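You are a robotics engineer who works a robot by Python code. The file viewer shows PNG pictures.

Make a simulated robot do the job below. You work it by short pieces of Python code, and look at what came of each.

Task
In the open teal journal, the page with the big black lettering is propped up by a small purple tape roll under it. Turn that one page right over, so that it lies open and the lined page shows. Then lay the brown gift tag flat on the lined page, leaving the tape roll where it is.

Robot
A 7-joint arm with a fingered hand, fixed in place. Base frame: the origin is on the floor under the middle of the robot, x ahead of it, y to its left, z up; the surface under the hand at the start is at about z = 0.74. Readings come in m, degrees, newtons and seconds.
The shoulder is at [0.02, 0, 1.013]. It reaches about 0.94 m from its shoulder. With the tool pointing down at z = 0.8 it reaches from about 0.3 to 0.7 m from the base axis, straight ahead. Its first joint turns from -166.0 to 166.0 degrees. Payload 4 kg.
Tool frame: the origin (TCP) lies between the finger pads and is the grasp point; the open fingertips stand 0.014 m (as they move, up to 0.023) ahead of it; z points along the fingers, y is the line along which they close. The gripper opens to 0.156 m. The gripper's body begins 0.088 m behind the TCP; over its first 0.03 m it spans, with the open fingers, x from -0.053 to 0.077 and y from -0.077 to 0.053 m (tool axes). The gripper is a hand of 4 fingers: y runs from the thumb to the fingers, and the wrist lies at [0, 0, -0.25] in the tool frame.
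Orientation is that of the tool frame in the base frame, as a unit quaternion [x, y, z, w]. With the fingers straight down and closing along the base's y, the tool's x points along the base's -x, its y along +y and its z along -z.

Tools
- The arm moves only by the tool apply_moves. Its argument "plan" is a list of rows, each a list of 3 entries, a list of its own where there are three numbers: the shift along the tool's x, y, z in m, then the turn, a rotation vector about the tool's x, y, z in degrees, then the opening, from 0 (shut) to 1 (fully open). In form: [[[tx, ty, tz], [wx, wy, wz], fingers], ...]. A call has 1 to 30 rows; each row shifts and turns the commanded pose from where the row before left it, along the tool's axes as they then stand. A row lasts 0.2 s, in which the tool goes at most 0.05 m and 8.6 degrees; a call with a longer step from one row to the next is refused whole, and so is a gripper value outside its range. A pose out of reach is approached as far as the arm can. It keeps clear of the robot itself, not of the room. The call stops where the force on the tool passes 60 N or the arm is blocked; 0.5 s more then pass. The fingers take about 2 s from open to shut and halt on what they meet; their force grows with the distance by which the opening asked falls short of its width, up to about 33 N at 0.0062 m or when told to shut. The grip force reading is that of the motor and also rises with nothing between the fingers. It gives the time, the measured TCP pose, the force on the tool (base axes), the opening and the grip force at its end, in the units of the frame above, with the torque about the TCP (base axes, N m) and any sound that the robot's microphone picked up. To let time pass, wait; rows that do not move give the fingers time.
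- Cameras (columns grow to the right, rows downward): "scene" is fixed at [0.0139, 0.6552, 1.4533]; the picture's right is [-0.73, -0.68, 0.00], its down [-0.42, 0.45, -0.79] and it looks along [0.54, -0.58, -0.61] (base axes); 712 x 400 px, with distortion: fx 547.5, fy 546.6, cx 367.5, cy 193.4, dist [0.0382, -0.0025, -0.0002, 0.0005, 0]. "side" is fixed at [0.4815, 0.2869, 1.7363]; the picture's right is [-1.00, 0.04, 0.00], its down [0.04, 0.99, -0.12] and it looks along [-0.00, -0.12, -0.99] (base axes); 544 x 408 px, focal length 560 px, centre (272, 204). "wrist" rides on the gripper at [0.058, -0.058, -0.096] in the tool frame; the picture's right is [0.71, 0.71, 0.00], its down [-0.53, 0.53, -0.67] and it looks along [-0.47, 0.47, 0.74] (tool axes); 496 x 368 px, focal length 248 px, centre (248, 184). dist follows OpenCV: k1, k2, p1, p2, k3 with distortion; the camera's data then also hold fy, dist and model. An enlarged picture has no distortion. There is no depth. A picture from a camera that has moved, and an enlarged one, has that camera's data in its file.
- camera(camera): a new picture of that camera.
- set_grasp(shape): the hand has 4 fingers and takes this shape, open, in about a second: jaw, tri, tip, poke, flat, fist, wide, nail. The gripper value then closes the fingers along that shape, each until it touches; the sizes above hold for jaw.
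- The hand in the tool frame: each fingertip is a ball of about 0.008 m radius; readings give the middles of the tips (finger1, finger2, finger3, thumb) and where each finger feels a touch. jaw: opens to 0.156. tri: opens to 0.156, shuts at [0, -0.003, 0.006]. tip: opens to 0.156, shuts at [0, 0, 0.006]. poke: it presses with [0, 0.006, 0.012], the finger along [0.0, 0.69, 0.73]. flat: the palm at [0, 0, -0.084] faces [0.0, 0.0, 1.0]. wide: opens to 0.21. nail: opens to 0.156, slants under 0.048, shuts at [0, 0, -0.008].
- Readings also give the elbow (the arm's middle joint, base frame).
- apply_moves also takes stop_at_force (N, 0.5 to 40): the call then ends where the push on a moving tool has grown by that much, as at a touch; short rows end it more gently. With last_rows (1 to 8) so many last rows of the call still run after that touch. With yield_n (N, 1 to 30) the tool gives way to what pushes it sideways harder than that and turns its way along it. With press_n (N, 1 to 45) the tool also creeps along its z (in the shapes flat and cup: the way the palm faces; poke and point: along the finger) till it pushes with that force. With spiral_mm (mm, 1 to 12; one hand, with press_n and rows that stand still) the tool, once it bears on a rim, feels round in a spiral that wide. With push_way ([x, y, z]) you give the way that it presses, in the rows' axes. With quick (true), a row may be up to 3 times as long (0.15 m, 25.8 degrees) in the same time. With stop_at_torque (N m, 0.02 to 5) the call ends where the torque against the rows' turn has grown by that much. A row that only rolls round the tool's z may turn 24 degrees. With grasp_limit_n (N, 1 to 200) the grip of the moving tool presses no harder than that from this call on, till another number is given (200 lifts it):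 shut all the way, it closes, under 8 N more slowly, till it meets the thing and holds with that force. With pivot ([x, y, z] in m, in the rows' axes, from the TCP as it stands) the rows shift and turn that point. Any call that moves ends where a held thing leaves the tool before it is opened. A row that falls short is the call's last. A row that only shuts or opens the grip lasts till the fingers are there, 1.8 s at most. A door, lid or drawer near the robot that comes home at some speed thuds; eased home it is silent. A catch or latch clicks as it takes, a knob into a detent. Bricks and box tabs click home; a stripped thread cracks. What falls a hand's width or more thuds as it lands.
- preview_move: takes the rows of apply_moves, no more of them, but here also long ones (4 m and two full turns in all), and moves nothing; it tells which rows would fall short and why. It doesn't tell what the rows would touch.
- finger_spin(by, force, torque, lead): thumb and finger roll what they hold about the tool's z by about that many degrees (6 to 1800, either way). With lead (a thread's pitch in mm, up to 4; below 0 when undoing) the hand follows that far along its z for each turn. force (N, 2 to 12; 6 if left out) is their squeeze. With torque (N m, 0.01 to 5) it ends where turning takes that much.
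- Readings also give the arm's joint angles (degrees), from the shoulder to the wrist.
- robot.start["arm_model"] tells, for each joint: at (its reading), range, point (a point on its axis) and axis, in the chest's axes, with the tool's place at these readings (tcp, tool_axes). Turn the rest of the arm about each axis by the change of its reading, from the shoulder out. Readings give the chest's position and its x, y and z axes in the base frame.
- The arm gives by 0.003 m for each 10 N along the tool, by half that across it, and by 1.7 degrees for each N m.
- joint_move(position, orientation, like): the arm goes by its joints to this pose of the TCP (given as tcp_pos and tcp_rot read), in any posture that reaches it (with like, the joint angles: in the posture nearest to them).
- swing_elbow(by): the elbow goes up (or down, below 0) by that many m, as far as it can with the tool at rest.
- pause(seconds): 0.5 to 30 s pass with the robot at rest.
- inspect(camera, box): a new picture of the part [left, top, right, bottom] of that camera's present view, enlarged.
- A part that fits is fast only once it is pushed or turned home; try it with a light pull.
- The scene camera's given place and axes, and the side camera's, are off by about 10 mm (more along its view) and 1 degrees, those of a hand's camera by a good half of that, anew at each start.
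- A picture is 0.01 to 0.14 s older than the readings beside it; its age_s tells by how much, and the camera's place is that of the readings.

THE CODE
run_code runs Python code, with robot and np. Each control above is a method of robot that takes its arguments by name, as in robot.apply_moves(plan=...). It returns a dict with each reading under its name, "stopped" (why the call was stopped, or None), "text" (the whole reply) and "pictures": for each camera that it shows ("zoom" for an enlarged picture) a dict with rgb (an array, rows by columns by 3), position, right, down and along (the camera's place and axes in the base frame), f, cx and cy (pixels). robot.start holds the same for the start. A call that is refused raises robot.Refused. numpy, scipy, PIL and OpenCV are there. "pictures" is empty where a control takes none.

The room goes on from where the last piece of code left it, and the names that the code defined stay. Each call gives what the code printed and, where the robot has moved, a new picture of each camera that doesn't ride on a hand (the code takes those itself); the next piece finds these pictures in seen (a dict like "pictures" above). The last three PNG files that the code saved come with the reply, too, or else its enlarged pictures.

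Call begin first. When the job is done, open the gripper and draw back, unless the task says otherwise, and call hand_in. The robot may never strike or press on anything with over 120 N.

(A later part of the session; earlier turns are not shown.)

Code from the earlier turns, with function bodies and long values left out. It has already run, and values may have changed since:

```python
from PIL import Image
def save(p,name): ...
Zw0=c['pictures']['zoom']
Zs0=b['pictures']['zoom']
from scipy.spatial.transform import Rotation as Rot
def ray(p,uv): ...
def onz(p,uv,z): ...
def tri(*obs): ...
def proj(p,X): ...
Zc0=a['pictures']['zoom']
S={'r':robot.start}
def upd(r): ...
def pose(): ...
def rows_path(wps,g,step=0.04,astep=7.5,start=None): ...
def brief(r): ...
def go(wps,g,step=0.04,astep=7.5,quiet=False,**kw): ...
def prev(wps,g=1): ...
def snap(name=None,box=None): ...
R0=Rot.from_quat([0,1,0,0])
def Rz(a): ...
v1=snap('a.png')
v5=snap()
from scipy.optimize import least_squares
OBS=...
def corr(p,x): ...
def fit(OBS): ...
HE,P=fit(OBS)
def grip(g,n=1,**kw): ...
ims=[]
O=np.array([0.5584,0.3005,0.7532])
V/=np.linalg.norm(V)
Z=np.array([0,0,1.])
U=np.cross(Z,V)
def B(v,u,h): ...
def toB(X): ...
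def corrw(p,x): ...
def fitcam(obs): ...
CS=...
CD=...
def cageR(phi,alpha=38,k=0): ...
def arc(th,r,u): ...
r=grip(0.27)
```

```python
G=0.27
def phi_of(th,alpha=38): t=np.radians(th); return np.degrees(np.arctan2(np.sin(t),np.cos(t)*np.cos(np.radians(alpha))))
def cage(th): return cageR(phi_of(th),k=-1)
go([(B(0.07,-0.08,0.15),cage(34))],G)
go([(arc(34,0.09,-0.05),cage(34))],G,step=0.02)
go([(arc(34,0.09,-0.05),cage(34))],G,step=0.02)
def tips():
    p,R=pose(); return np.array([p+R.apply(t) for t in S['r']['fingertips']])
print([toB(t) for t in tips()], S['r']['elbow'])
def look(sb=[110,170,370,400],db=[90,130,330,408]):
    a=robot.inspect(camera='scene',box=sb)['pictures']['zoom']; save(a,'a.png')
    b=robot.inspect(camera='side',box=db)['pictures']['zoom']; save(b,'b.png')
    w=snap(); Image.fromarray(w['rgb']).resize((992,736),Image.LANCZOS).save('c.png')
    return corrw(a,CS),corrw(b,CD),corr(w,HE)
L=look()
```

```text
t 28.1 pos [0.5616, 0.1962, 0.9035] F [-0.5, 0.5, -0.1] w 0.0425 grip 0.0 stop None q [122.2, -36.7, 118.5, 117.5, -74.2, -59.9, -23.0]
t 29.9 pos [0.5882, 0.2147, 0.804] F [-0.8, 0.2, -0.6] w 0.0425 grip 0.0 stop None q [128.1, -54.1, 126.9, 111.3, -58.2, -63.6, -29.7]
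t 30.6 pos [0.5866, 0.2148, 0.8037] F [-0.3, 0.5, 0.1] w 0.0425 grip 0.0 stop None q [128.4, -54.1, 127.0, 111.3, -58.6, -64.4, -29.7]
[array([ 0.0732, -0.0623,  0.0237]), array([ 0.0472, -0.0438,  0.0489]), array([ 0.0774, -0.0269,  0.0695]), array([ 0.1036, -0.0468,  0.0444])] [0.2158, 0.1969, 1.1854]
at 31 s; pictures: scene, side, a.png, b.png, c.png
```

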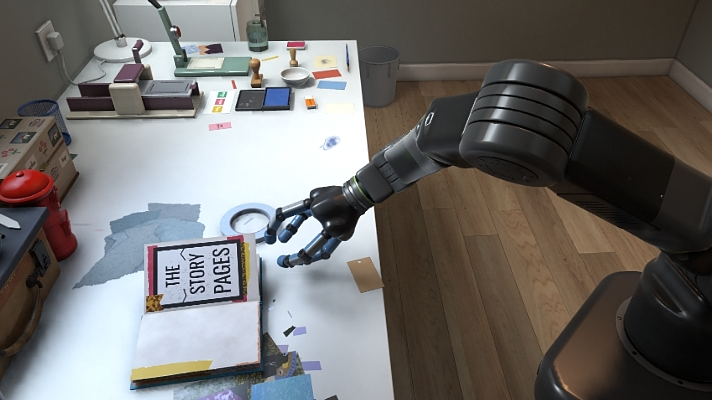

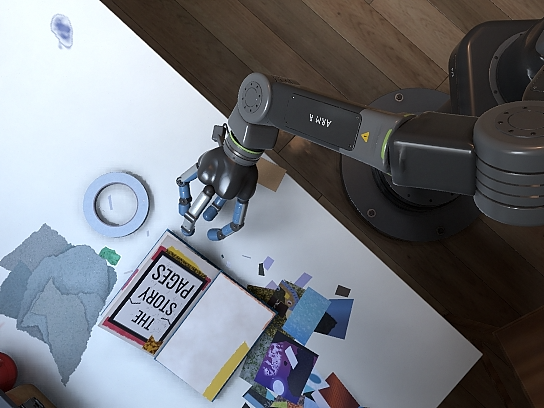

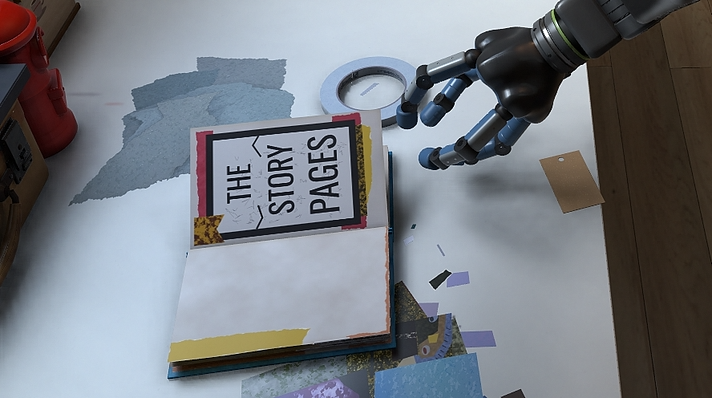

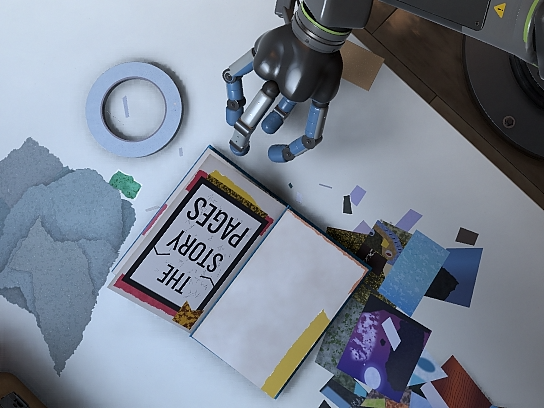

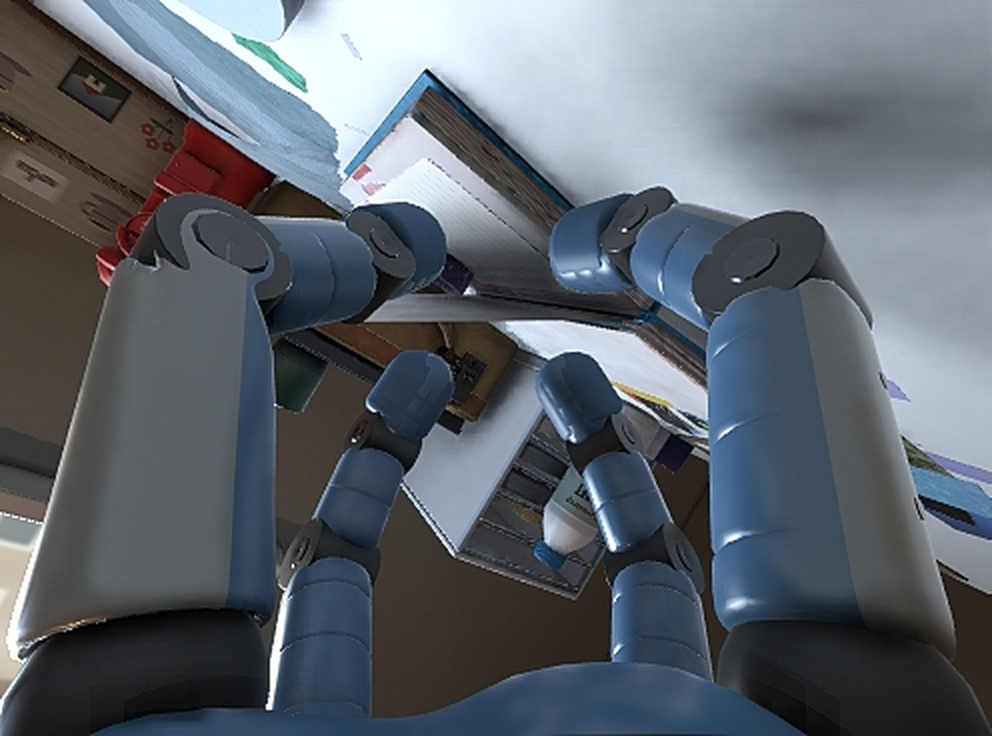

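```python
go([(arc(35.5,0.085,-0.04),cage(35)),(arc(35.5,0.085,0.02),cage(35))],G,step=0.005,stop_at_force=3)
print([toB(t) for t in tips()])
w=snap(); 
if not S['r']['stopped']:
    go([(arc(t,0.085,0.02),cage(t)) for t in np.arange(38,60,3)],G,step=0.006,astep=4,stop_at_force=3)
print(S['r']['text'])
L=look()
```

```text
t 34.1 pos [0.6247, 0.2731, 0.8042] F [0.1, 0.4, 0.1] w 0.0425 grip 0.1 stop None q [124.6, -60.1, 125.4, 100.9, -56.5, -59.9, -20.7]
[array([0.0672, 0.007 , 0.0242]), array([0.0407, 0.0255, 0.049 ]), array([0.0706, 0.0424, 0.0699]), array([0.0972, 0.0226, 0.0453])]
t 36.2 pos [0.6047, 0.2893, 0.8253] F [-0.4, 0.4, -0.1] w 0.0425 grip 0.1 stop None q [117.1, -59.9, 119.2, 104.7, -55.8, -61.3, -40.1]
clock: 36.2
tcp_pos: [0.6047, 0.2893, 0.8253]
tcp_rot: [-0.523, 0.732, 0.117, 0.421]
wrist_force: [-0.4, 0.4, -0.1]
ft_torque: [0.01, 0.02, 0.02]
width: 0.0425
grip_force: 0.1
shape: jaw
fingertips: [[0.0291, -0.0001, 0.0064], [-0.0001, 0.0283, 0.0057], [-0.0289, 0.0002, 0.0062], [0.001, -0.0284, 0.0057]]
joint angles: [117.1, -59.9, 119.2, 104.7, -55.8, -61.3, -40.1]
elbow: [0.1807, 0.2433, 1.1594]
joints allow a turn about the tool's z of: [220.0, -140.0]
chest position: [-0.0006, 0.0, 1.0128]
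chest axes: [[1.0, 0.0, 0.0], [0.0, 1.0, 0.0], [0.0, 0.0, 1.0]]
at 36 s; pictures: scene, side, a.png, b.png, c.png
```

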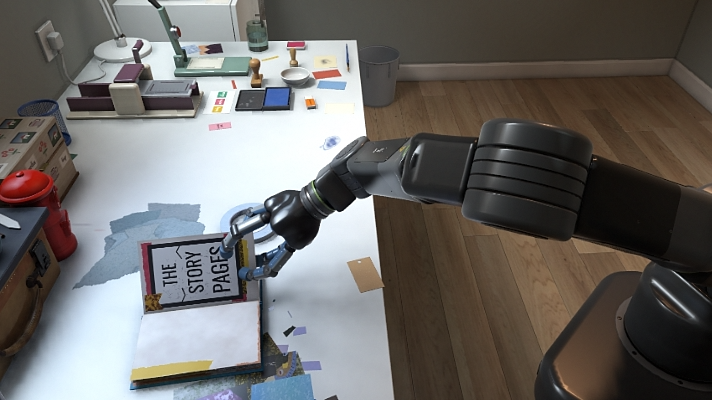

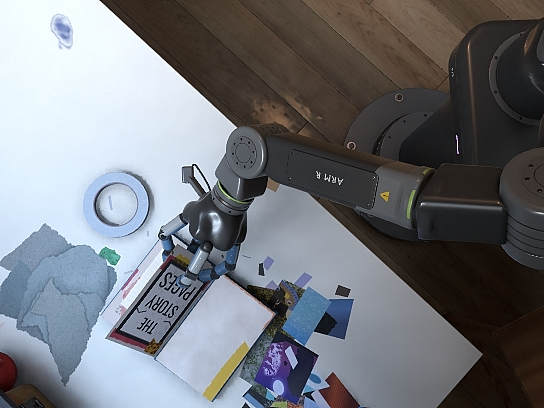

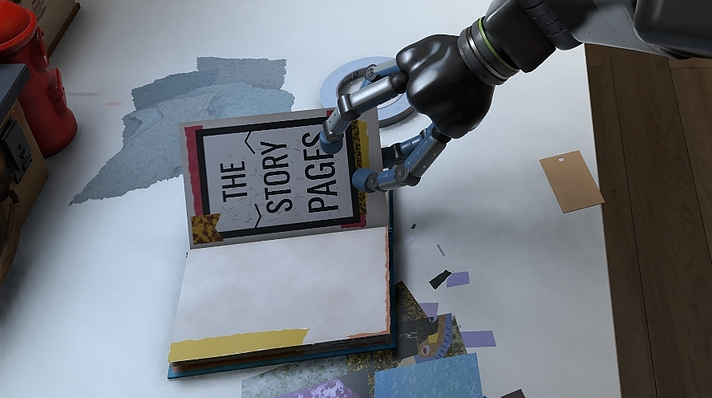

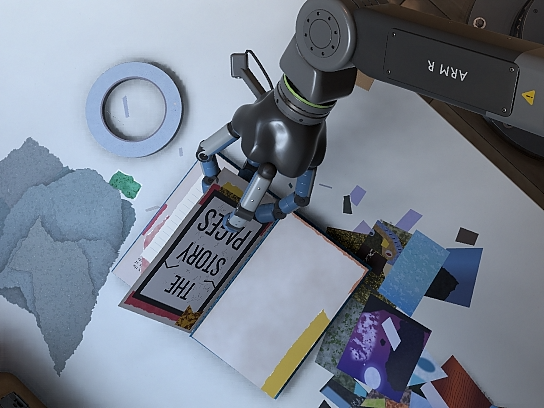

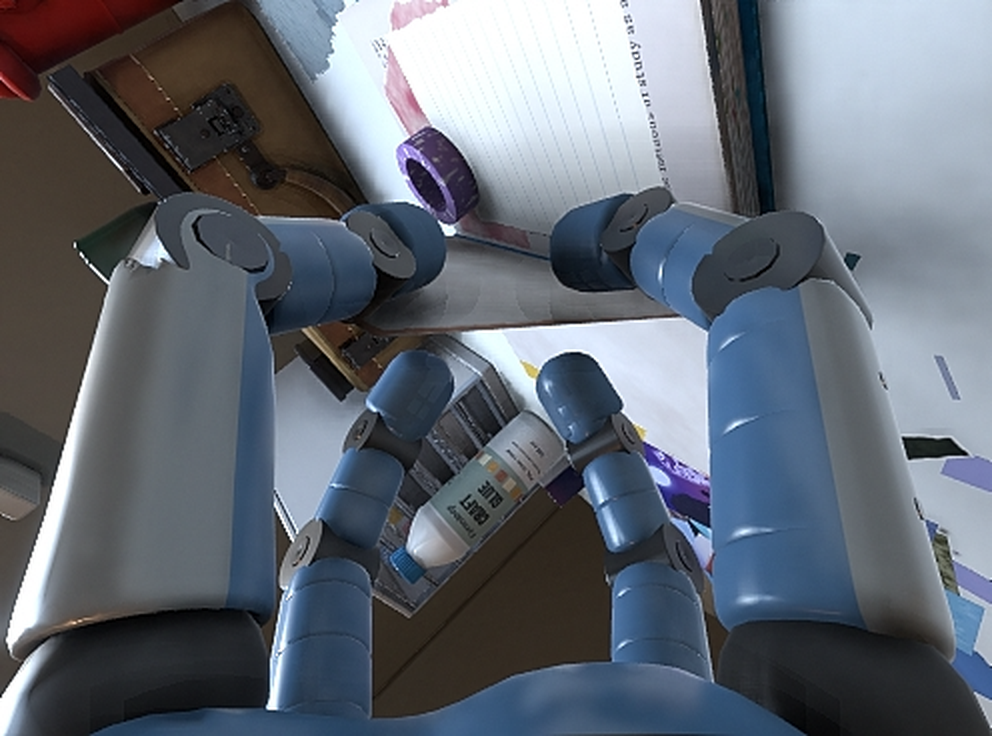

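```python
wroll0=snap(box=[170,30,290,120])
go([(arc(t,0.085,0.02),cage(t)) for t in np.arange(62,126,3)],G,step=0.006,astep=4,stop_at_force=3)
L=look()
```

```text
t 41.0 pos [0.5318, 0.3451, 0.8239] F [0.0, -0.3, 0.2] w 0.0425 grip 0.0 stop None q [97.7, -66.5, 109.7, 114.9, -46.3, -64.2, -88.3]
at 41 s; pictures: scene, side, a.png, b.png, c.png
```

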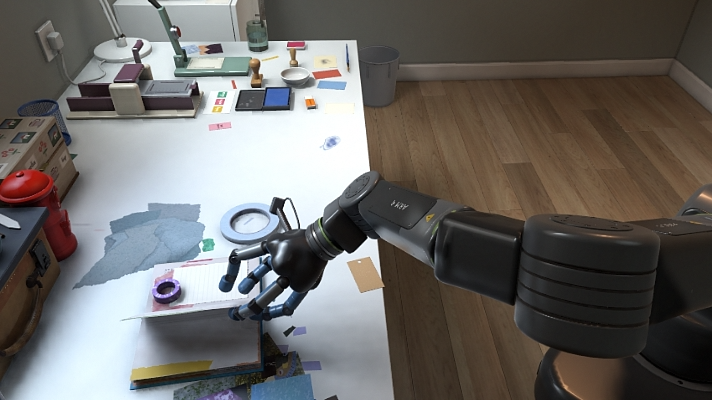

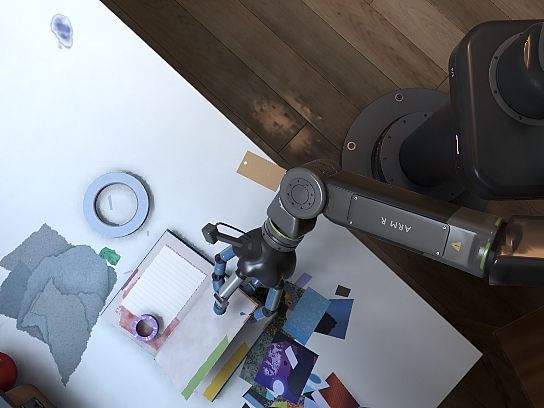

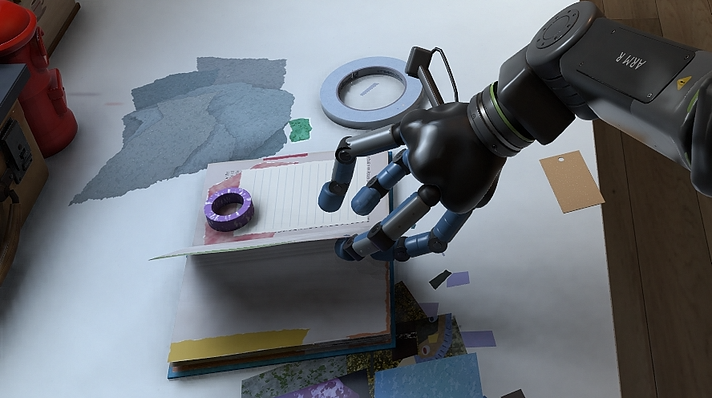

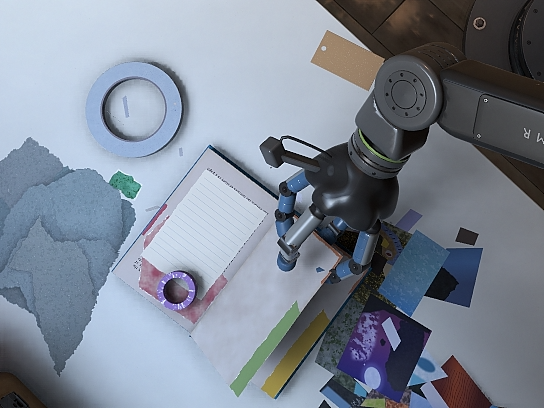

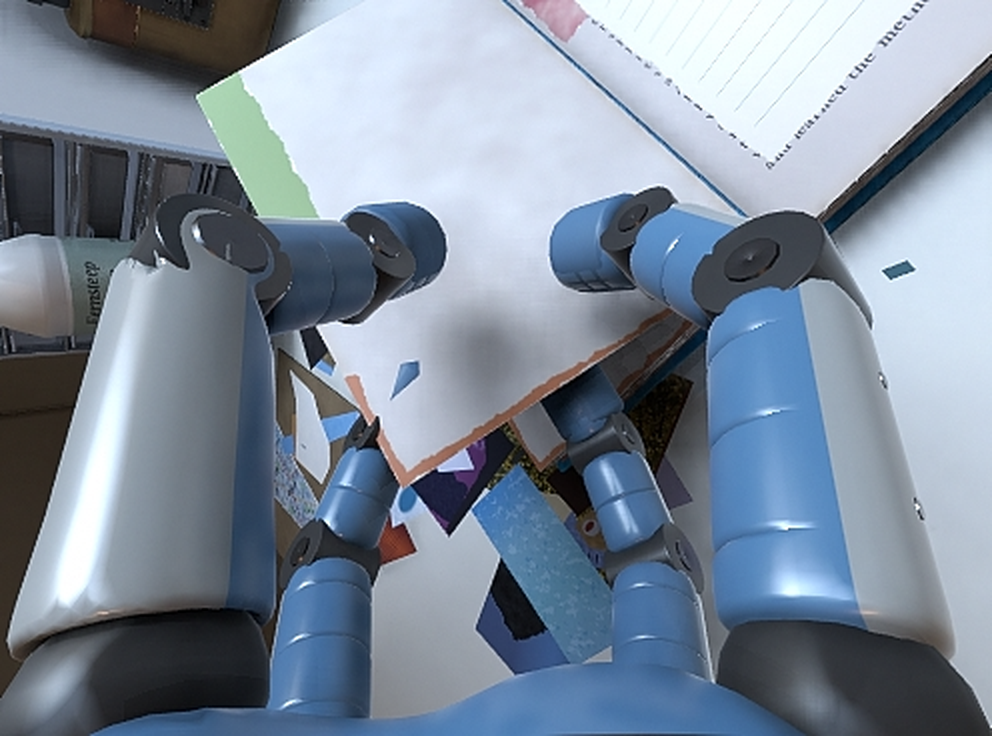

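```python
ft=np.array(S['r']['fingertips'])
wps=[]
for t in np.arange(128,157,3):
    ph=phi_of(t)+ (t-125)/30*15
    wps.append((arc(t,0.085+(t-125)/30*0.002,0.02),cageR(ph,k=-1)))
for p_,R_ in wps[::3]: print([toB(p_+R_.apply(t)).round(3) for t in ft])
go(wps,G,step=0.006,astep=4,stop_at_force=3)
print([toB(t) for t in tips()])
L=look()
```

```text
[array([-0.024,  0.021,  0.059]), array([-0.058,  0.007,  0.042]), array([-0.081,  0.028,  0.068]), array([-0.046,  0.041,  0.085])]
[array([-0.034,  0.025,  0.055]), array([-0.062,  0.007,  0.033]), array([-0.092,  0.024,  0.054]), array([-0.062,  0.042,  0.077])]
[array([-0.044,  0.03 ,  0.05 ]), array([-0.064,  0.008,  0.023]), array([-0.1  ,  0.02 ,  0.038]), array([-0.078,  0.042,  0.067])]
[array([-0.054,  0.034,  0.044]), array([-0.065,  0.009,  0.014]), array([-0.104,  0.016,  0.022]), array([-0.092,  0.04 ,  0.053])]
t 45.7 pos [0.5091, 0.3647, 0.7906] F [-0.4, -0.5, 0.2] w 0.0423 grip 0.1 stop None q [94.4, -68.3, 113.7, 116.4, -40.5, -60.6, -136.3]
[array([-0.0533,  0.0334,  0.0449]), array([-0.065 ,  0.0092,  0.0145]), array([-0.1035,  0.0156,  0.0221]), array([-0.0917,  0.0397,  0.0537])]
at 46 s; pictures: scene, side, a.png, b.png, c.png
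```

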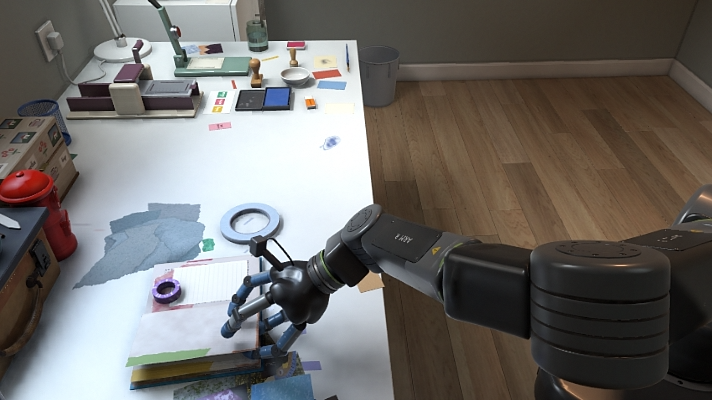

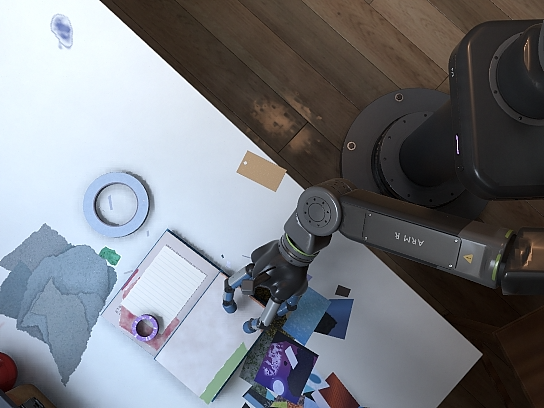

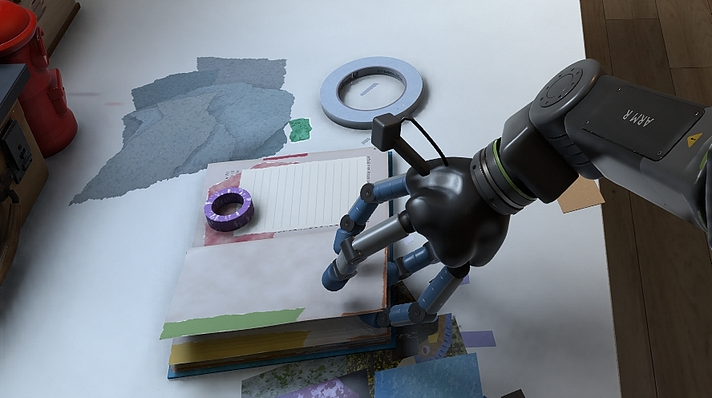

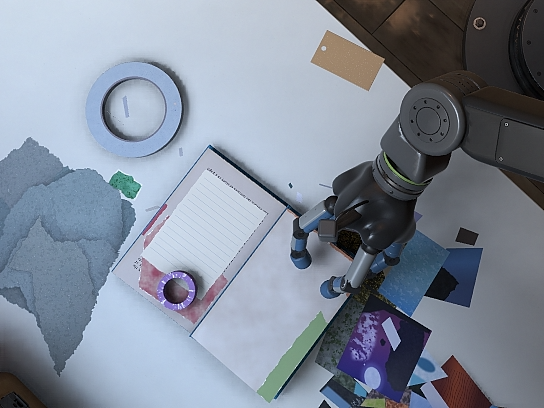

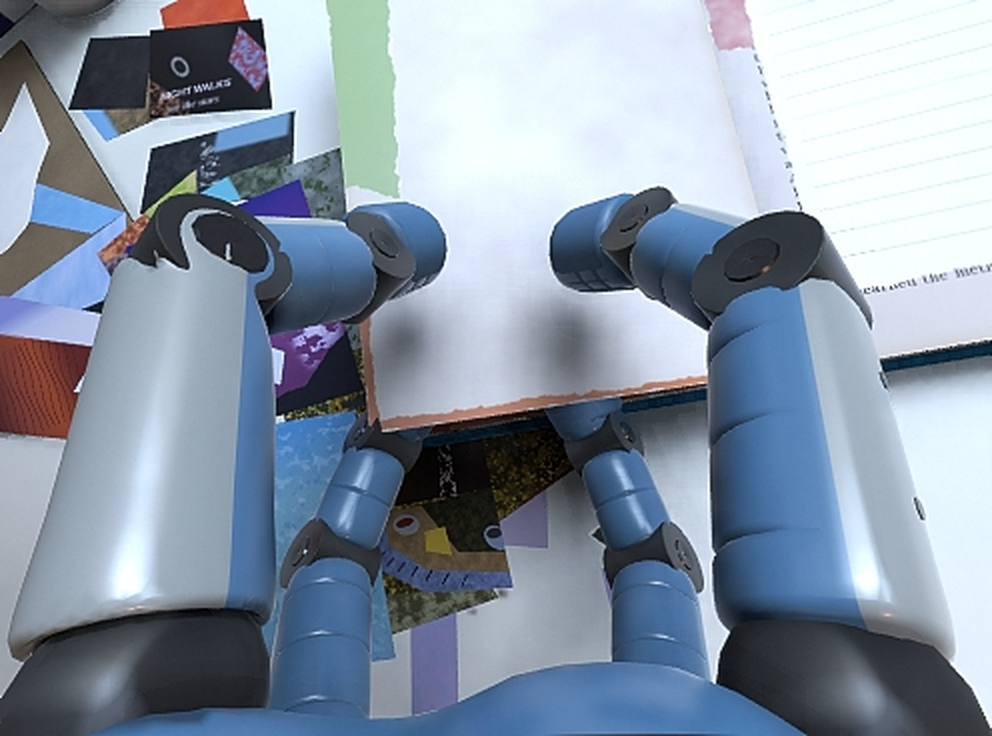

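```python
p,R=pose()
go([(p-0.045*U,R)],G,step=0.004,stop_at_force=3)
go([(p-0.07*U+0.09*Z,R)],G,step=0.02)
L=look()
```

```text
t 48.5 pos [0.4809, 0.3307, 0.7897] F [-0.5, 0.5, -0.4] w 0.0431 grip 0.2 stop None q [92.5, -66.7, 112.8, 124.8, -39.1, -65.1, -141.0]
t 50.1 pos [0.4643, 0.3092, 0.8807] F [-0.6, 0.3, -0.2] w 0.0431 grip 0.1 stop None q [84.8, -56.2, 98.7, 130.5, -54.3, -64.9, -135.6]
at 50 s; pictures: scene, side, a.png, b.png, c.png
```

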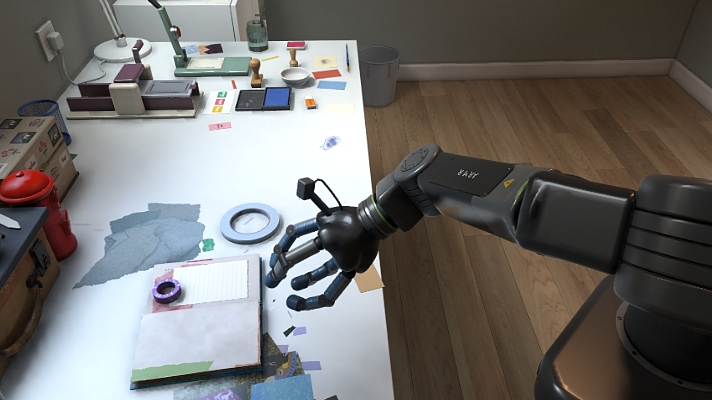

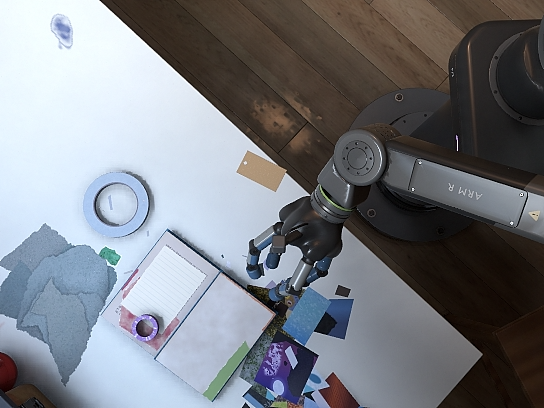

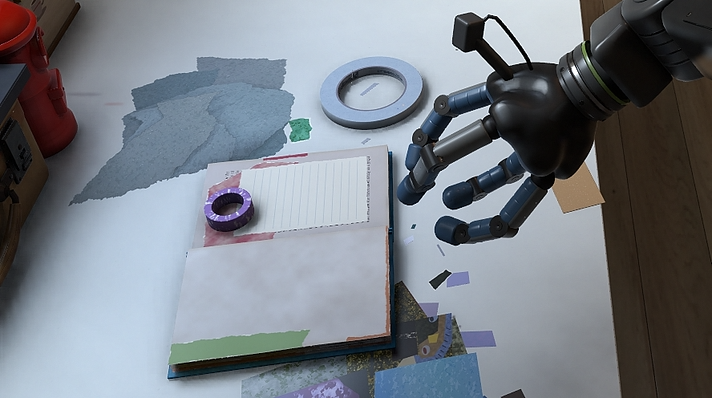

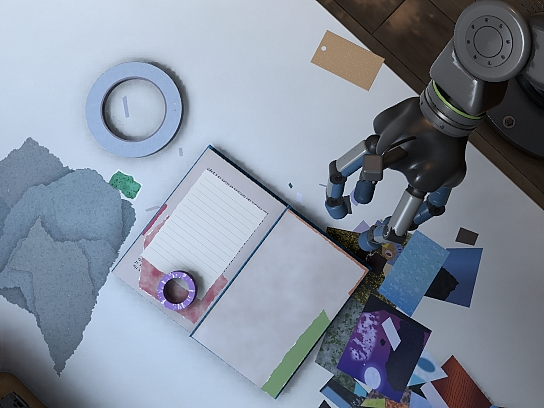

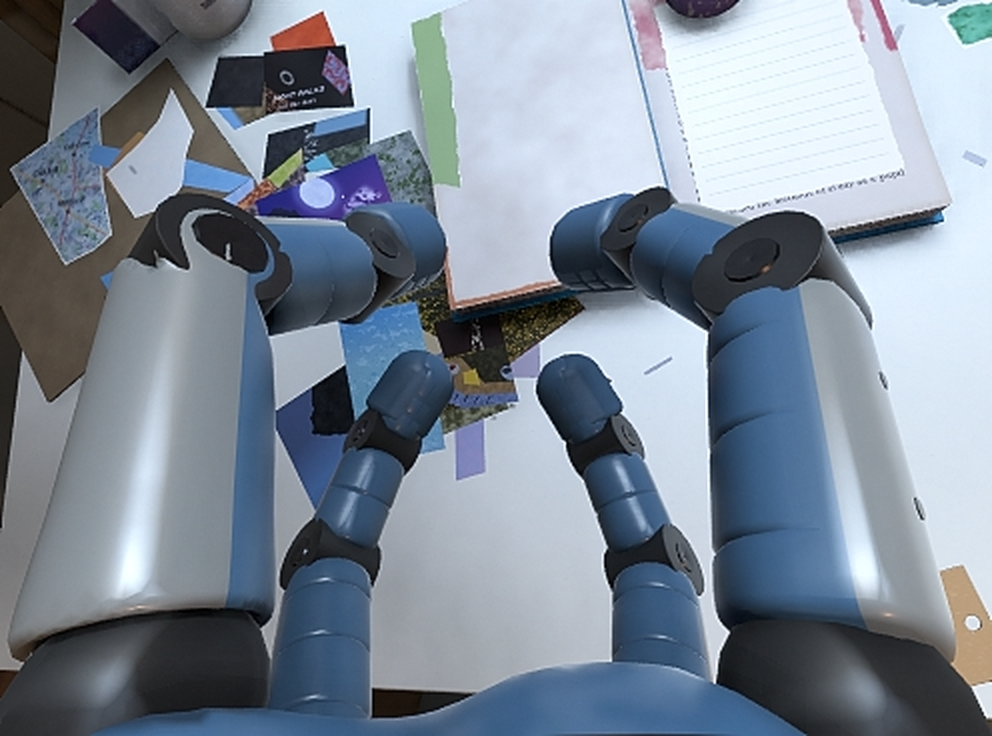

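```python
Lpage=L
go([((0.45,0.2,0.93),cageR(60,k=-1,alpha=60)),((0.42,0.06,0.88),R0)],1)
go([((0.42,0.06,0.79),R0)],1,step=0.02)
go([((0.42,0.06,0.79),R0)],1,step=0.02)
w1=corr(snap(),HE); Image.fromarray(w1['rgb']).resize((992,736),Image.LANCZOS).save('a.png')
for k in ('tagA','tagB','tagC','tagD'): print(k,proj(w1,P[k]))
uv=np.array([proj(w1,P[k]) for k in ('tagA','tagB','tagC','tagD')])
lo=uv.min(0)-12; hi=uv.max(0)+12
t1=snap('b.png',[int(lo[0]),int(lo[1]),int(hi[0]),int(hi[1])])
c_=proj(w1,P['tagB'])
t1b=snap('c.png',[int(c_[0]-50),int(c_[1]-25),int(c_[0]+30),int(c_[1]+35)])
print(t1['f'],t1b['f'])
```

```text
t 55.6 pos [0.4226, 0.0608, 0.8817] F [0.4, 0.1, 0.5] w 0.1545 grip 0.1 stop None q [102.9, -58.6, 86.5, 117.7, -119.8, -78.2, 51.4]
t 57.0 pos [0.419, 0.0597, 0.7903] F [0.0, 0.1, -0.9] w 0.1545 grip 0.0 stop None q [107.4, -62.7, 98.9, 121.2, -110.2, -69.3, 47.2]
t 57.6 pos [0.4196, 0.0596, 0.79] F [-0.5, -0.4, 0.0] w 0.1545 grip 0.1 stop None q [107.4, -62.8, 98.9, 121.1, -110.1, -69.4, 47.7]
tagA [193.3617 208.794 ]
tagB [284.1504 189.704 ]
tagC [292.7714 224.1511]
tagD [211.4659 238.7156]
1002.2 1524.3
at 58 s; pictures: scene, side, a.png, b.png, c.png
```

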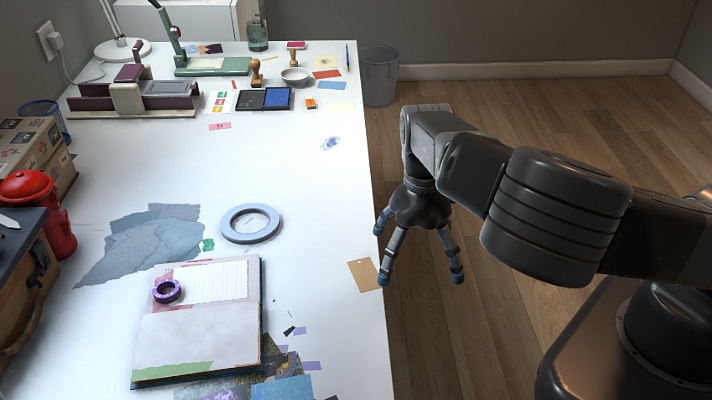

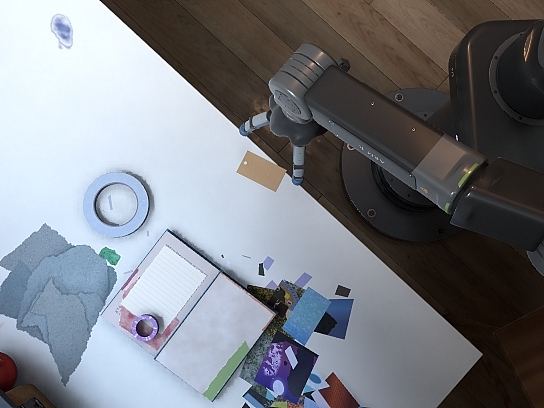

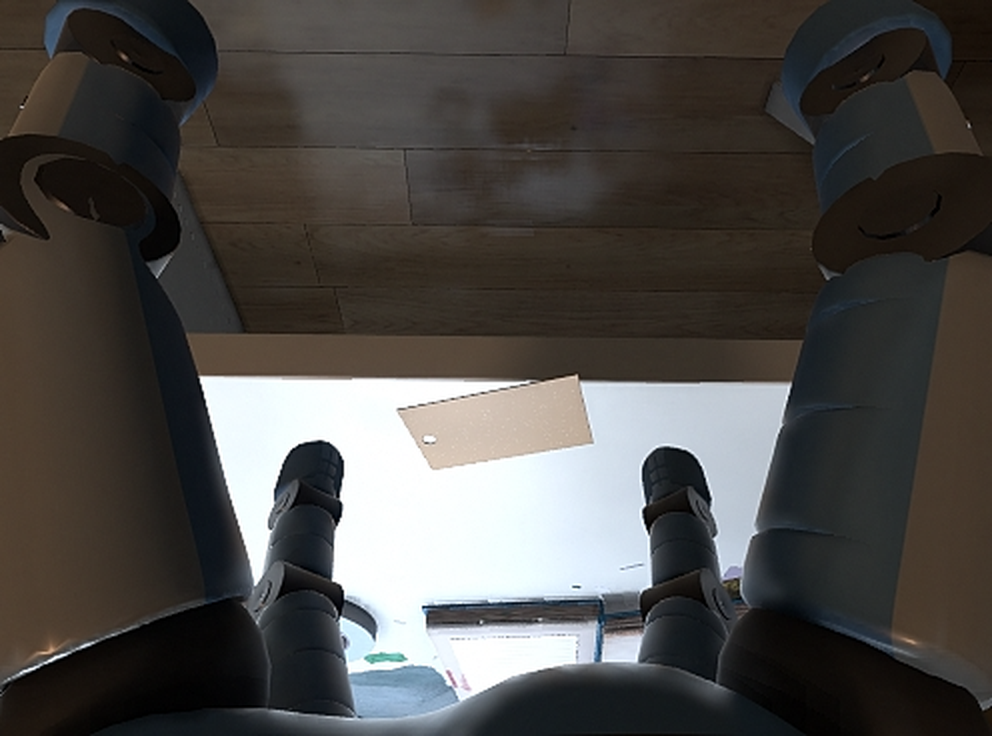

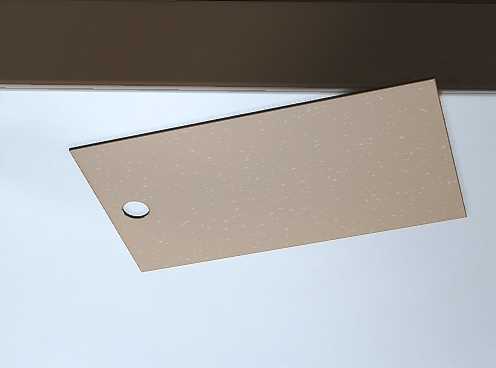

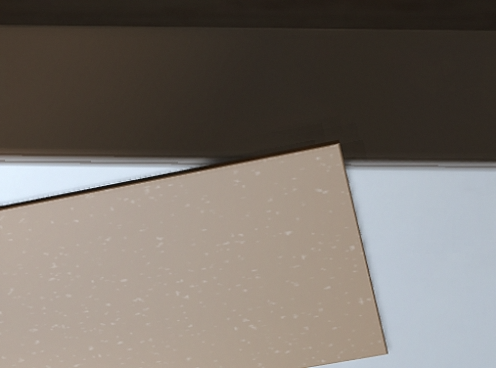

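```python
for k,uv in dict(tagA=(69,150),tagB=(435,79),tagC=(467,217),tagD=(141,272)).items(): OBS[k].append((t1,uv))
OBS['tagC'].append((v5,(335,30.5))); OBS['tagD'].append((v5,(229,30.5)))
OBS.pop('free_top',None)
HE2,P2=fit(OBS)
zt=np.mean([P2[k][2] for k in ('tagA','tagB','tagC','tagD')]); print(zt)
c1=corr(t1,HE2)
e1,e2=onz(c1,(0,89),zt-0.001),onz(c1,(495,94),zt-0.001); print(e1,e2)
Ed=(e1-e2)/np.linalg.norm(e1-e2); N=np.cross(Z,Ed); print('edge dir',Ed,'inward',N)
T={k:onz(c1,uv,zt) for k,uv in dict(tagA=(69,150),tagB=(435,79),tagC=(467,217),tagD=(141,272)).items()}
for k in T: print(k,T[k],(T[k]-e2)@Ed,(T[k]-e2)@N)
def pinchR(d,delta=0,thumb_up=True):
    d=np.array(d,float); d/=np.linalg.norm(d); a=np.radians(delta)
    z=np.cos(a)*d-np.sin(a)*Z; up=np.sin(a)*d+np.cos(a)*Z
    y=-up if thumb_up else up
    return Rot.from_matrix(np.column_stack([np.cross(y,z),y,z]))
Gp=np.mean(list(T.values()),0); Gp=Gp-N*((Gp-e2)@N+0.015)
for tu in (True,False):
    print(tu,np.degrees((pose()[1].inv()*pinchR(N,0,tu)).as_rotvec()))
    prev([(Gp-0.04*N+0.12*Z,pinchR(N,60,tu)),(Gp-0.04*N+0.1*Z,pinchR(N,0,tu)),(Gp-0.04*N,pinchR(N,0,tu)),(Gp,pinchR(N,0,tu)),(Gp+0.1*Z,pinchR(N,10,tu)),(B(0.06,0.04,0.04),pinchR(U,35,tu))],0.2)
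```

```text
hand-eye [-0.0003  0.0053  0.0002] [ 0.8437 -0.1218 -0.2068] rms 0.8142500866282992
sd [0.0014 0.0011 0.005  0.002  0.002  0.0036 0.0008 0.0008 0.0052]
cover_bot [0.6502 0.2222 0.7365] [0.0002, 0.001, 0.0013, 0.0004]
lined_bot [0.6492 0.2272 0.7495] [0.0004, 0.0006, 0.0009, 0.0]
free_bot [0.6357 0.2378 0.8163] [0.0003, 0.0011, 0.0011, 0.0002]
sp_bot [0.5586 0.3019 0.7509] [0.0007, 0.0017, 0.0012, 0.0001]
green [0.5546 0.2757 0.7351] [0.0004, 0.0008, 0.0013, 0.0004]
lav [0.6853 0.2296 0.7357] [0.0004, 0.0006, 0.0012, 0.0002]
left_bot [0.4662 0.3787 0.7518] [0.0005, 0.0011, 0.0009]
strip [0.5123 0.2803 0.7335] [0.0005, 0.0005]
tagA [0.5036 0.0878 0.7345] [0.0007, 0.0011, 0.0006, 0.0006]
tagD [0.5252 0.1261 0.7346] [0.0009, 0.0005, 0.0006, 0.0004, 0.0005]
tagC [0.456  0.1655 0.7344] [0.0006, 0.0007, 0.0014, 0.0001, 0.001]
tagB [0.4343 0.1267 0.7346] [0.0004, 0.0004, 0.0003]
0.7345164430969295
[0.4999 0.0672 0.7335] [0.4286 0.1394 0.7335]
edge dir [ 0.7029 -0.7113  0.    ] inward [ 0.7113  0.7029 -0.    ]
tagA [0.5033 0.0877 0.7345] 0.08928412215824386 0.016795345986103796
tagB [0.4342 0.1267 0.7345] 0.012940987202283054 -0.004872779216787094
tagC [0.4558 0.1652 0.7345] 0.0008222667552129756 0.03754468932776623
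tagD [0.5251 0.1262 0.7345] 0.07719660429562697 0.05938523402503071
True [  41.9686 -100.8419 -100.7578]
would fall short: row 3, 4, 5 (row 3: joint 4 at its end (1 is at the shoulder); short by 0.012 m and 37.0 degrees; another posture of the arm reaches the last pose)
fingertips at the last pose, as now bent (base frame): [[0.701, 0.245, 0.79], [0.603, 0.26, 0.719], [0.566, 0.352, 0.79], [0.664, 0.337, 0.86]]
False [-84.9424 -35.3515  35.1819]
would fall short: row 2, 3, 4 (row 2: joint 4 at its end (1 is at the shoulder); short by 0.012 m and 37.0 degrees; another posture of the arm reaches the last pose)
fingertips at the last pose, as now bent (base frame): [[0.566, 0.352, 0.79], [0.664, 0.337, 0.86], [0.701, 0.245, 0.79], [0.603, 0.26, 0.719]]
at 58 s; pictures: scene, side
```

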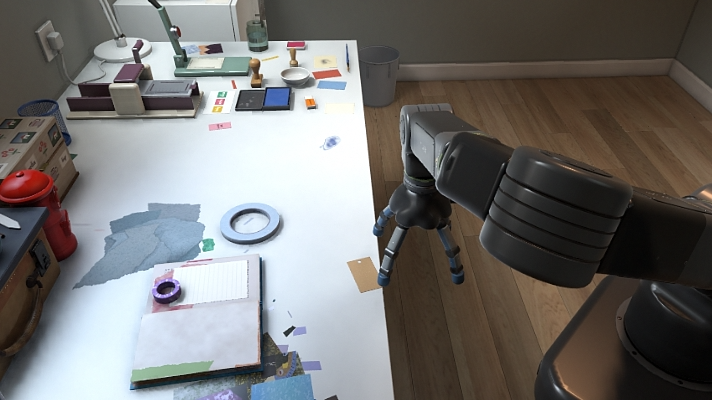

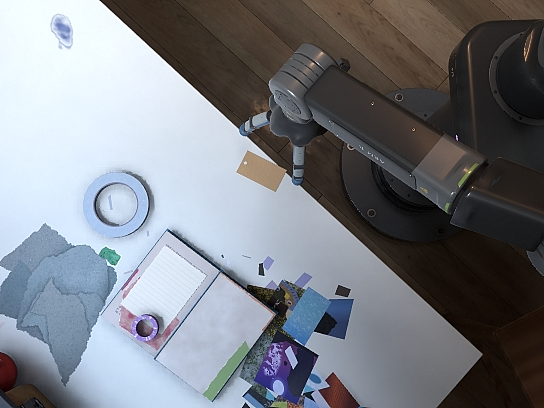

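```python
AM=robot.start['arm_model']; q0=np.array(AM['at']); QR=np.array(AM['range']); CH=np.array(robot.start['chest position'])
pts_=np.array(AM['point']); ax_=np.array(AM['axis']); ax_/=np.linalg.norm(ax_,axis=1)[:,None]
Rt0=Rot.from_matrix(np.array(AM['tool_axes']).T)
def fk(q,full=False):
    R=Rot.identity(); t=np.zeros(3); js=[]
    for i in range(7):
        js.append(R.apply(pts_[i])+t+CH)
        Ri=Rot.from_rotvec(ax_[i]*np.radians(q[i]-q0[i])); ti=pts_[i]-Ri.apply(pts_[i])
        t=R.apply(ti)+t; R=R*Ri
    p=R.apply(AM['tcp'])+t+CH
    return (p,R*Rt0,js) if full else (p,R*Rt0)
p_,R_=fk(S['r']['joint angles']); print(p_,pose()[0],np.degrees((R_.inv()*pose()[1]).magnitude()))
def ik(p,R,qs,w=1e-4):
    def res(q):
        a,b=fk(q); return np.r_[(a-p)*10,(R.inv()*b).as_rotvec(),w*(q-qs)]
    s=least_squares(res,np.clip(qs,QR[:,0]+1,QR[:,1]-1),bounds=(QR[:,0],QR[:,1]),max_nfev=60)
    return s.x,np.linalg.norm(s.fun[:6])
rng=np.random.default_rng(0)
for tu in (True,):
    for i in range(14):
        qs=rng.uniform(QR[:,0],QR[:,1]) if i else np.array(S['r']['joint angles'])
        q,e=ik(Gp,pinchR(N,0,tu),qs)
        if e<0.01: print(q.round(0),'elbow',fk(q,True)[2][3].round(2))
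print(Gp)
for d in (0,10,20,30):
    print(d); prev([(Gp-0.04*N+0.03*Z,pinchR(N,60,True)),(Gp-0.03*N,pinchR(N,d,True)),(Gp,pinchR(N,d,True))],0.2)
```

```text
[0.419  0.06   0.7892] [0.4196 0.0596 0.79  ] 0.10829709440218055
[ 101.  115.   48.  125. -151.  -15. -165.] elbow [-0.01 -0.29  0.85]
[ 14.  69.  -3. 125. -61. -99. 169.] elbow [ 0.33 -0.08  1.1 ]
[ 103.  117.   48.  125. -164.  -14. -154.] elbow [-0.02 -0.28  0.84]
[ 103.  117.   48.  125. -164.  -14. -154.] elbow [-0.02 -0.28  0.84]
[  99.  113.   47.  125. -144.  -16. -172.] elbow [ 0.   -0.29  0.86]
[ 64.  83.  33. 126.  91.  55. -23.] elbow [ 0.18 -0.29  1.02]
[ 55.  78.  27. 125. -83. -64. 158.] elbow [ 0.22 -0.26  1.05]
[104. 118.  48. 126.  12.  14.  29.] elbow [-0.02 -0.27  0.84]
[ 53.  77.  26. 125. -82. -66. 158.] elbow [ 0.23 -0.25  1.06]
[0.4496 0.0968 0.7345]
0
would fall short: row 3, 4 (row 3: joint 3, 6 at its end (1 is at the shoulder); short by 0.006 m and 11.0 degrees; another posture of the arm reaches the last pose)
fingertips at the last pose, as now bent (base frame): [[0.515, 0.04, 0.734], [0.454, 0.101, 0.648], [0.394, 0.163, 0.734], [0.454, 0.101, 0.82]]
10
every row is in reach
fingertips at the last pose, as now bent (base frame): [[0.515, 0.04, 0.733], [0.444, 0.091, 0.648], [0.394, 0.162, 0.733], [0.465, 0.112, 0.818]]
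20
every row is in reach
fingertips at the last pose, as now bent (base frame): [[0.514, 0.04, 0.732], [0.433, 0.08, 0.651], [0.393, 0.162, 0.732], [0.475, 0.122, 0.813]]
30
every row is in reach
fingertips at the last pose, as now bent (base frame): [[0.514, 0.04, 0.731], [0.423, 0.071, 0.657], [0.393, 0.162, 0.731], [0.484, 0.131, 0.806]]
at 58 s; pictures: scene, side
```

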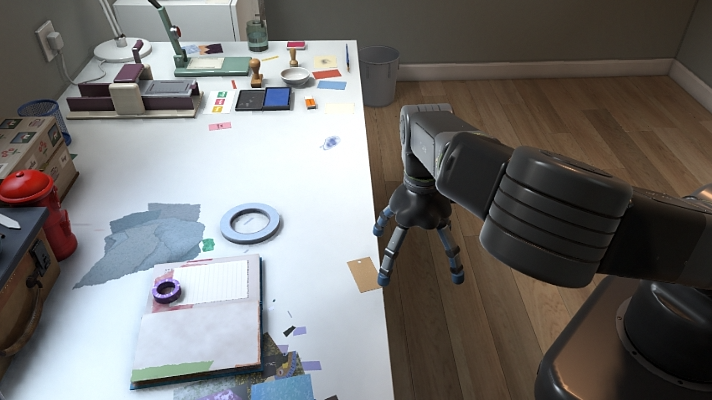

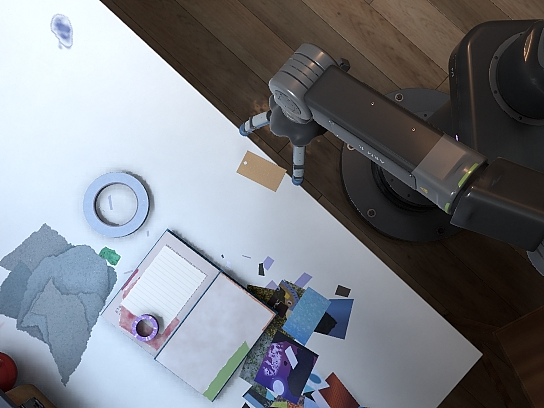

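```python
HE=HE2
Tc=np.mean(list(T.values()),0); ta=(T['tagA']+T['tagD']-T['tagB']-T['tagC']); ta/=np.linalg.norm(ta)
hd=np.degrees(np.arctan2(ta[1],ta[0])); print(Tc,hd)
Rd=Rz(hd+90)*R0; print(Rd.apply([0,1,0]))
go([((0.44,0.08,0.85),R0)],1)
upd(robot.set_grasp(shape='tip')); G2=0.07; grip(G2)
pm=Tc+0.014*ta
go([(pm+0.09*Z,Rd),(pm+0.035*Z,Rd)],G2,step=0.02)
go([(pm+0.035*Z,Rd)],G2)
print(S['r']['fingertips'],tips())
L=look(sb=[290,190,450,330],db=[190,110,330,230])
print([proj(L[2],T[k])*2 for k in T])
```

```text
[0.4796 0.1264 0.7345] -29.438891503401717
[-0.8709  0.4915  0.    ]
t 58.5 pos [0.4398, 0.0808, 0.8492] F [0.1, 0.2, -0.3] w 0.1545 grip 0.0 stop None q [105.5, -60.5, 92.8, 114.6, -116.4, -75.9, 53.9]
t 65.9 pos [0.4927, 0.1198, 0.7714] F [0.1, 0.8, 0.1] w 0.0107 grip 0.1 stop None q [115.4, -61.9, 110.5, 103.4, -115.2, -66.0, 1.6]
t 66.5 pos [0.491, 0.119, 0.7699] F [-0.2, -0.5, 0.2] w 0.0107 grip 0.1 stop None q [115.4, -61.8, 110.5, 103.6, -115.1, -65.8, 0.9]
[[0.1144, -0.0003, -0.011], [-0.0004, 0.013, 0.0056], [-0.1149, -0.0006, -0.0111], [0.0001, -0.0127, 0.0056]] [[0.4352 0.0191 0.7809]
 [0.4799 0.1257 0.7643]
 [0.5478 0.2189 0.781 ]
 [0.502  0.1127 0.7643]]
[array([472.5977, 162.7765]), array([647.6755, 339.8435]), array([545.6924, 405.2481]), array([369.245 , 269.8497])]
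at 66 s; pictures: scene, side, a.png, b.png, c.png
```

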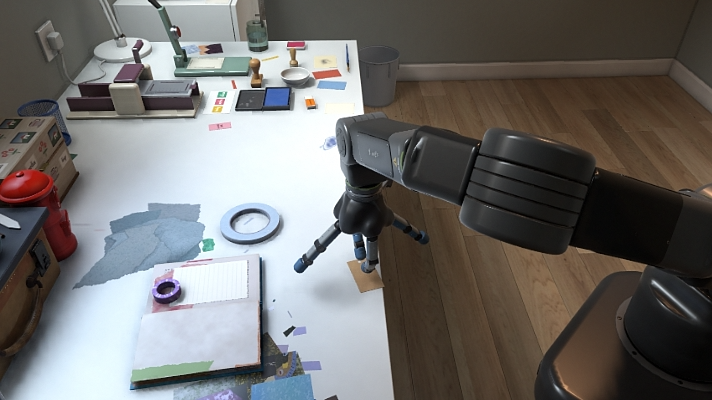

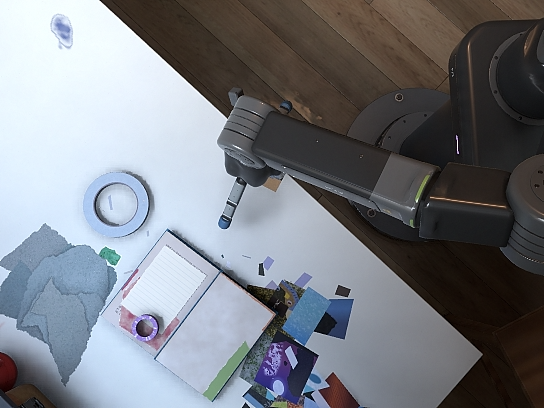

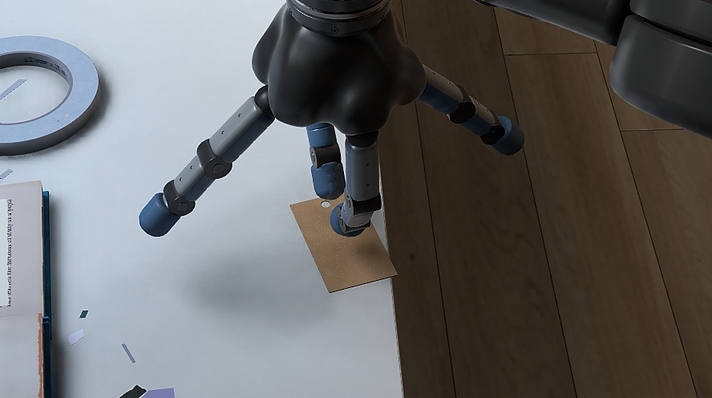

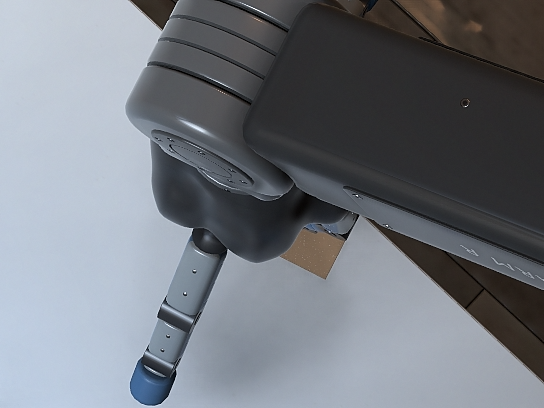

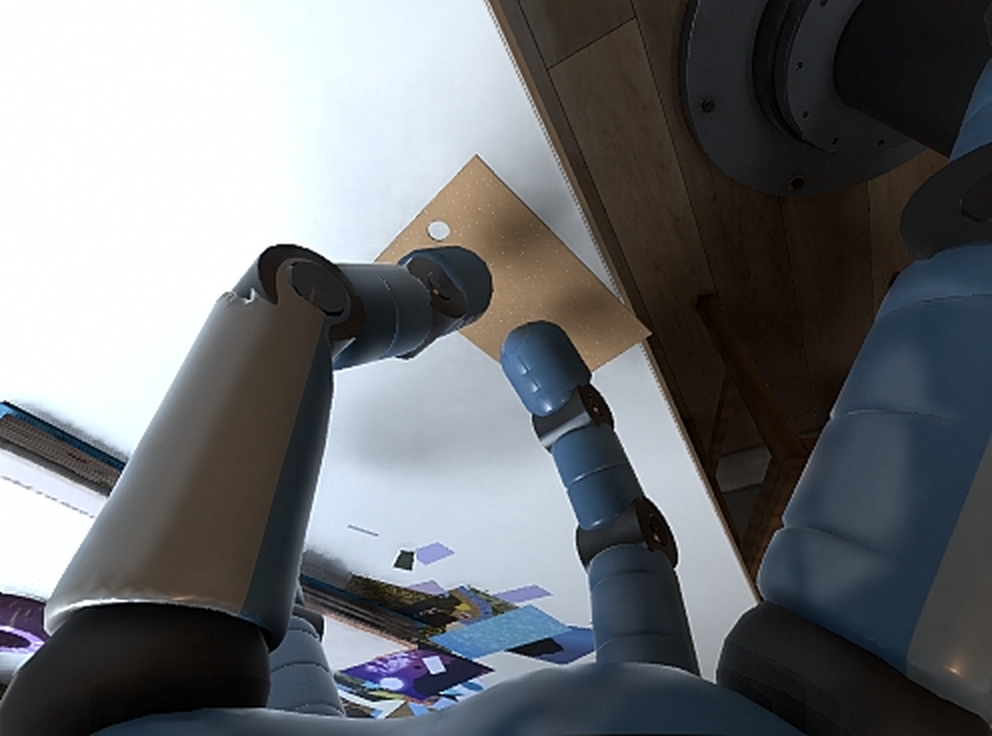

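```python
wA=L[2]
p,R=pose()
go([(np.r_[pm[:2],0.757],Rd)],G2,step=0.005,stop_at_force=2.5)
if not S['r']['stopped']:
    r=go([(np.r_[pm[:2],0.744],Rd)],G2,step=0.001,stop_at_force=2.5)
print(S['r']['text']); print(tips())
r=upd(robot.pause(seconds=0.5)); print(r['text'])
w=snap(); Image.fromarray(w['rgb']).resize((992,736),Image.LANCZOS).save('c.png')
```

```text
t 67.6 pos [0.4919, 0.1197, 0.7561] F [0.5, -0.3, 0.2] w 0.0107 grip 0.1 stop None q [116.1, -62.9, 111.8, 103.5, -113.8, -64.8, 0.3]
t 68.8 pos [0.4919, 0.1197, 0.7556] F [-0.8, 0.1, 0.3] w 0.0119 grip 0.1 stop stopped in row 3: the force on the tool changed by as much as was asked; the commanded pose now lies on the row's line, as far along as the tool got q [116.1, -63.0, 111.8, 103.5, -113.8, -64.8, 0.3]
clock: 68.8
tcp_pos: [0.4919, 0.1197, 0.7556]
tcp_rot: [-0.506, 0.862, 0.0, 0.0]
wrist_force: [-0.8, 0.1, 0.3]
ft_torque: [-0.01, 0.0, 0.01]
width: 0.0119
grip_force: 0.1
shape: tip
fingertips: [[0.1144, -0.0003, -0.011], [-0.0004, 0.013, 0.0056], [-0.1149, -0.0006, -0.0111], [-0.0007, -0.0138, 0.0064]]
joint angles: [116.1, -63.0, 111.8, 103.5, -113.8, -64.8, 0.3]
elbow: [0.1833, 0.2514, 1.1499]
joints allow a turn about the tool's z of: [170.0, -190.0]
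chest position: [-0.0006, 0.0, 1.0128]
chest axes: [[1.0, 0.0, 0.0], [0.0, 1.0, 0.0], [0.0, 0.0, 1.0]]
stopped in row 3: the force on the tool changed by as much as was asked; the commanded pose now lies on the row's line, as far along as the tool got
[[0.4364 0.0197 0.7666]
 [0.4807 0.1264 0.75  ]
 [0.5484 0.2197 0.7667]
 [0.5043 0.1136 0.7492]]
clock: 69.3
tcp_pos: [0.492, 0.1197, 0.7556]
tcp_rot: [-0.506, 0.862, 0.0, 0.0]
wrist_force: [0.2, 0.0, 1.2]
mean force: [-0.53, 0.26, -0.01]
ft_torque: [0.01, 0.02, 0.02]
width: 0.012
grip_force: 0.1
shape: tip
fingertips: [[0.1144, -0.0003, -0.011], [-0.0004, 0.013, 0.0056], [-0.1149, -0.0006, -0.0111], [-0.0007, -0.0138, 0.0064]]
joint angles: [116.1, -63.0, 111.8, 103.5, -113.8, -64.8, 0.3]
elbow: [0.1833, 0.2514, 1.1499]
chest position: [-0.0006, 0.0, 1.0128]
chest axes: [[1.0, 0.0, 0.0], [0.0, 1.0, 0.0], [0.0, 0.0, 1.0]]
at 69 s; pictures: scene, side, c.png
```

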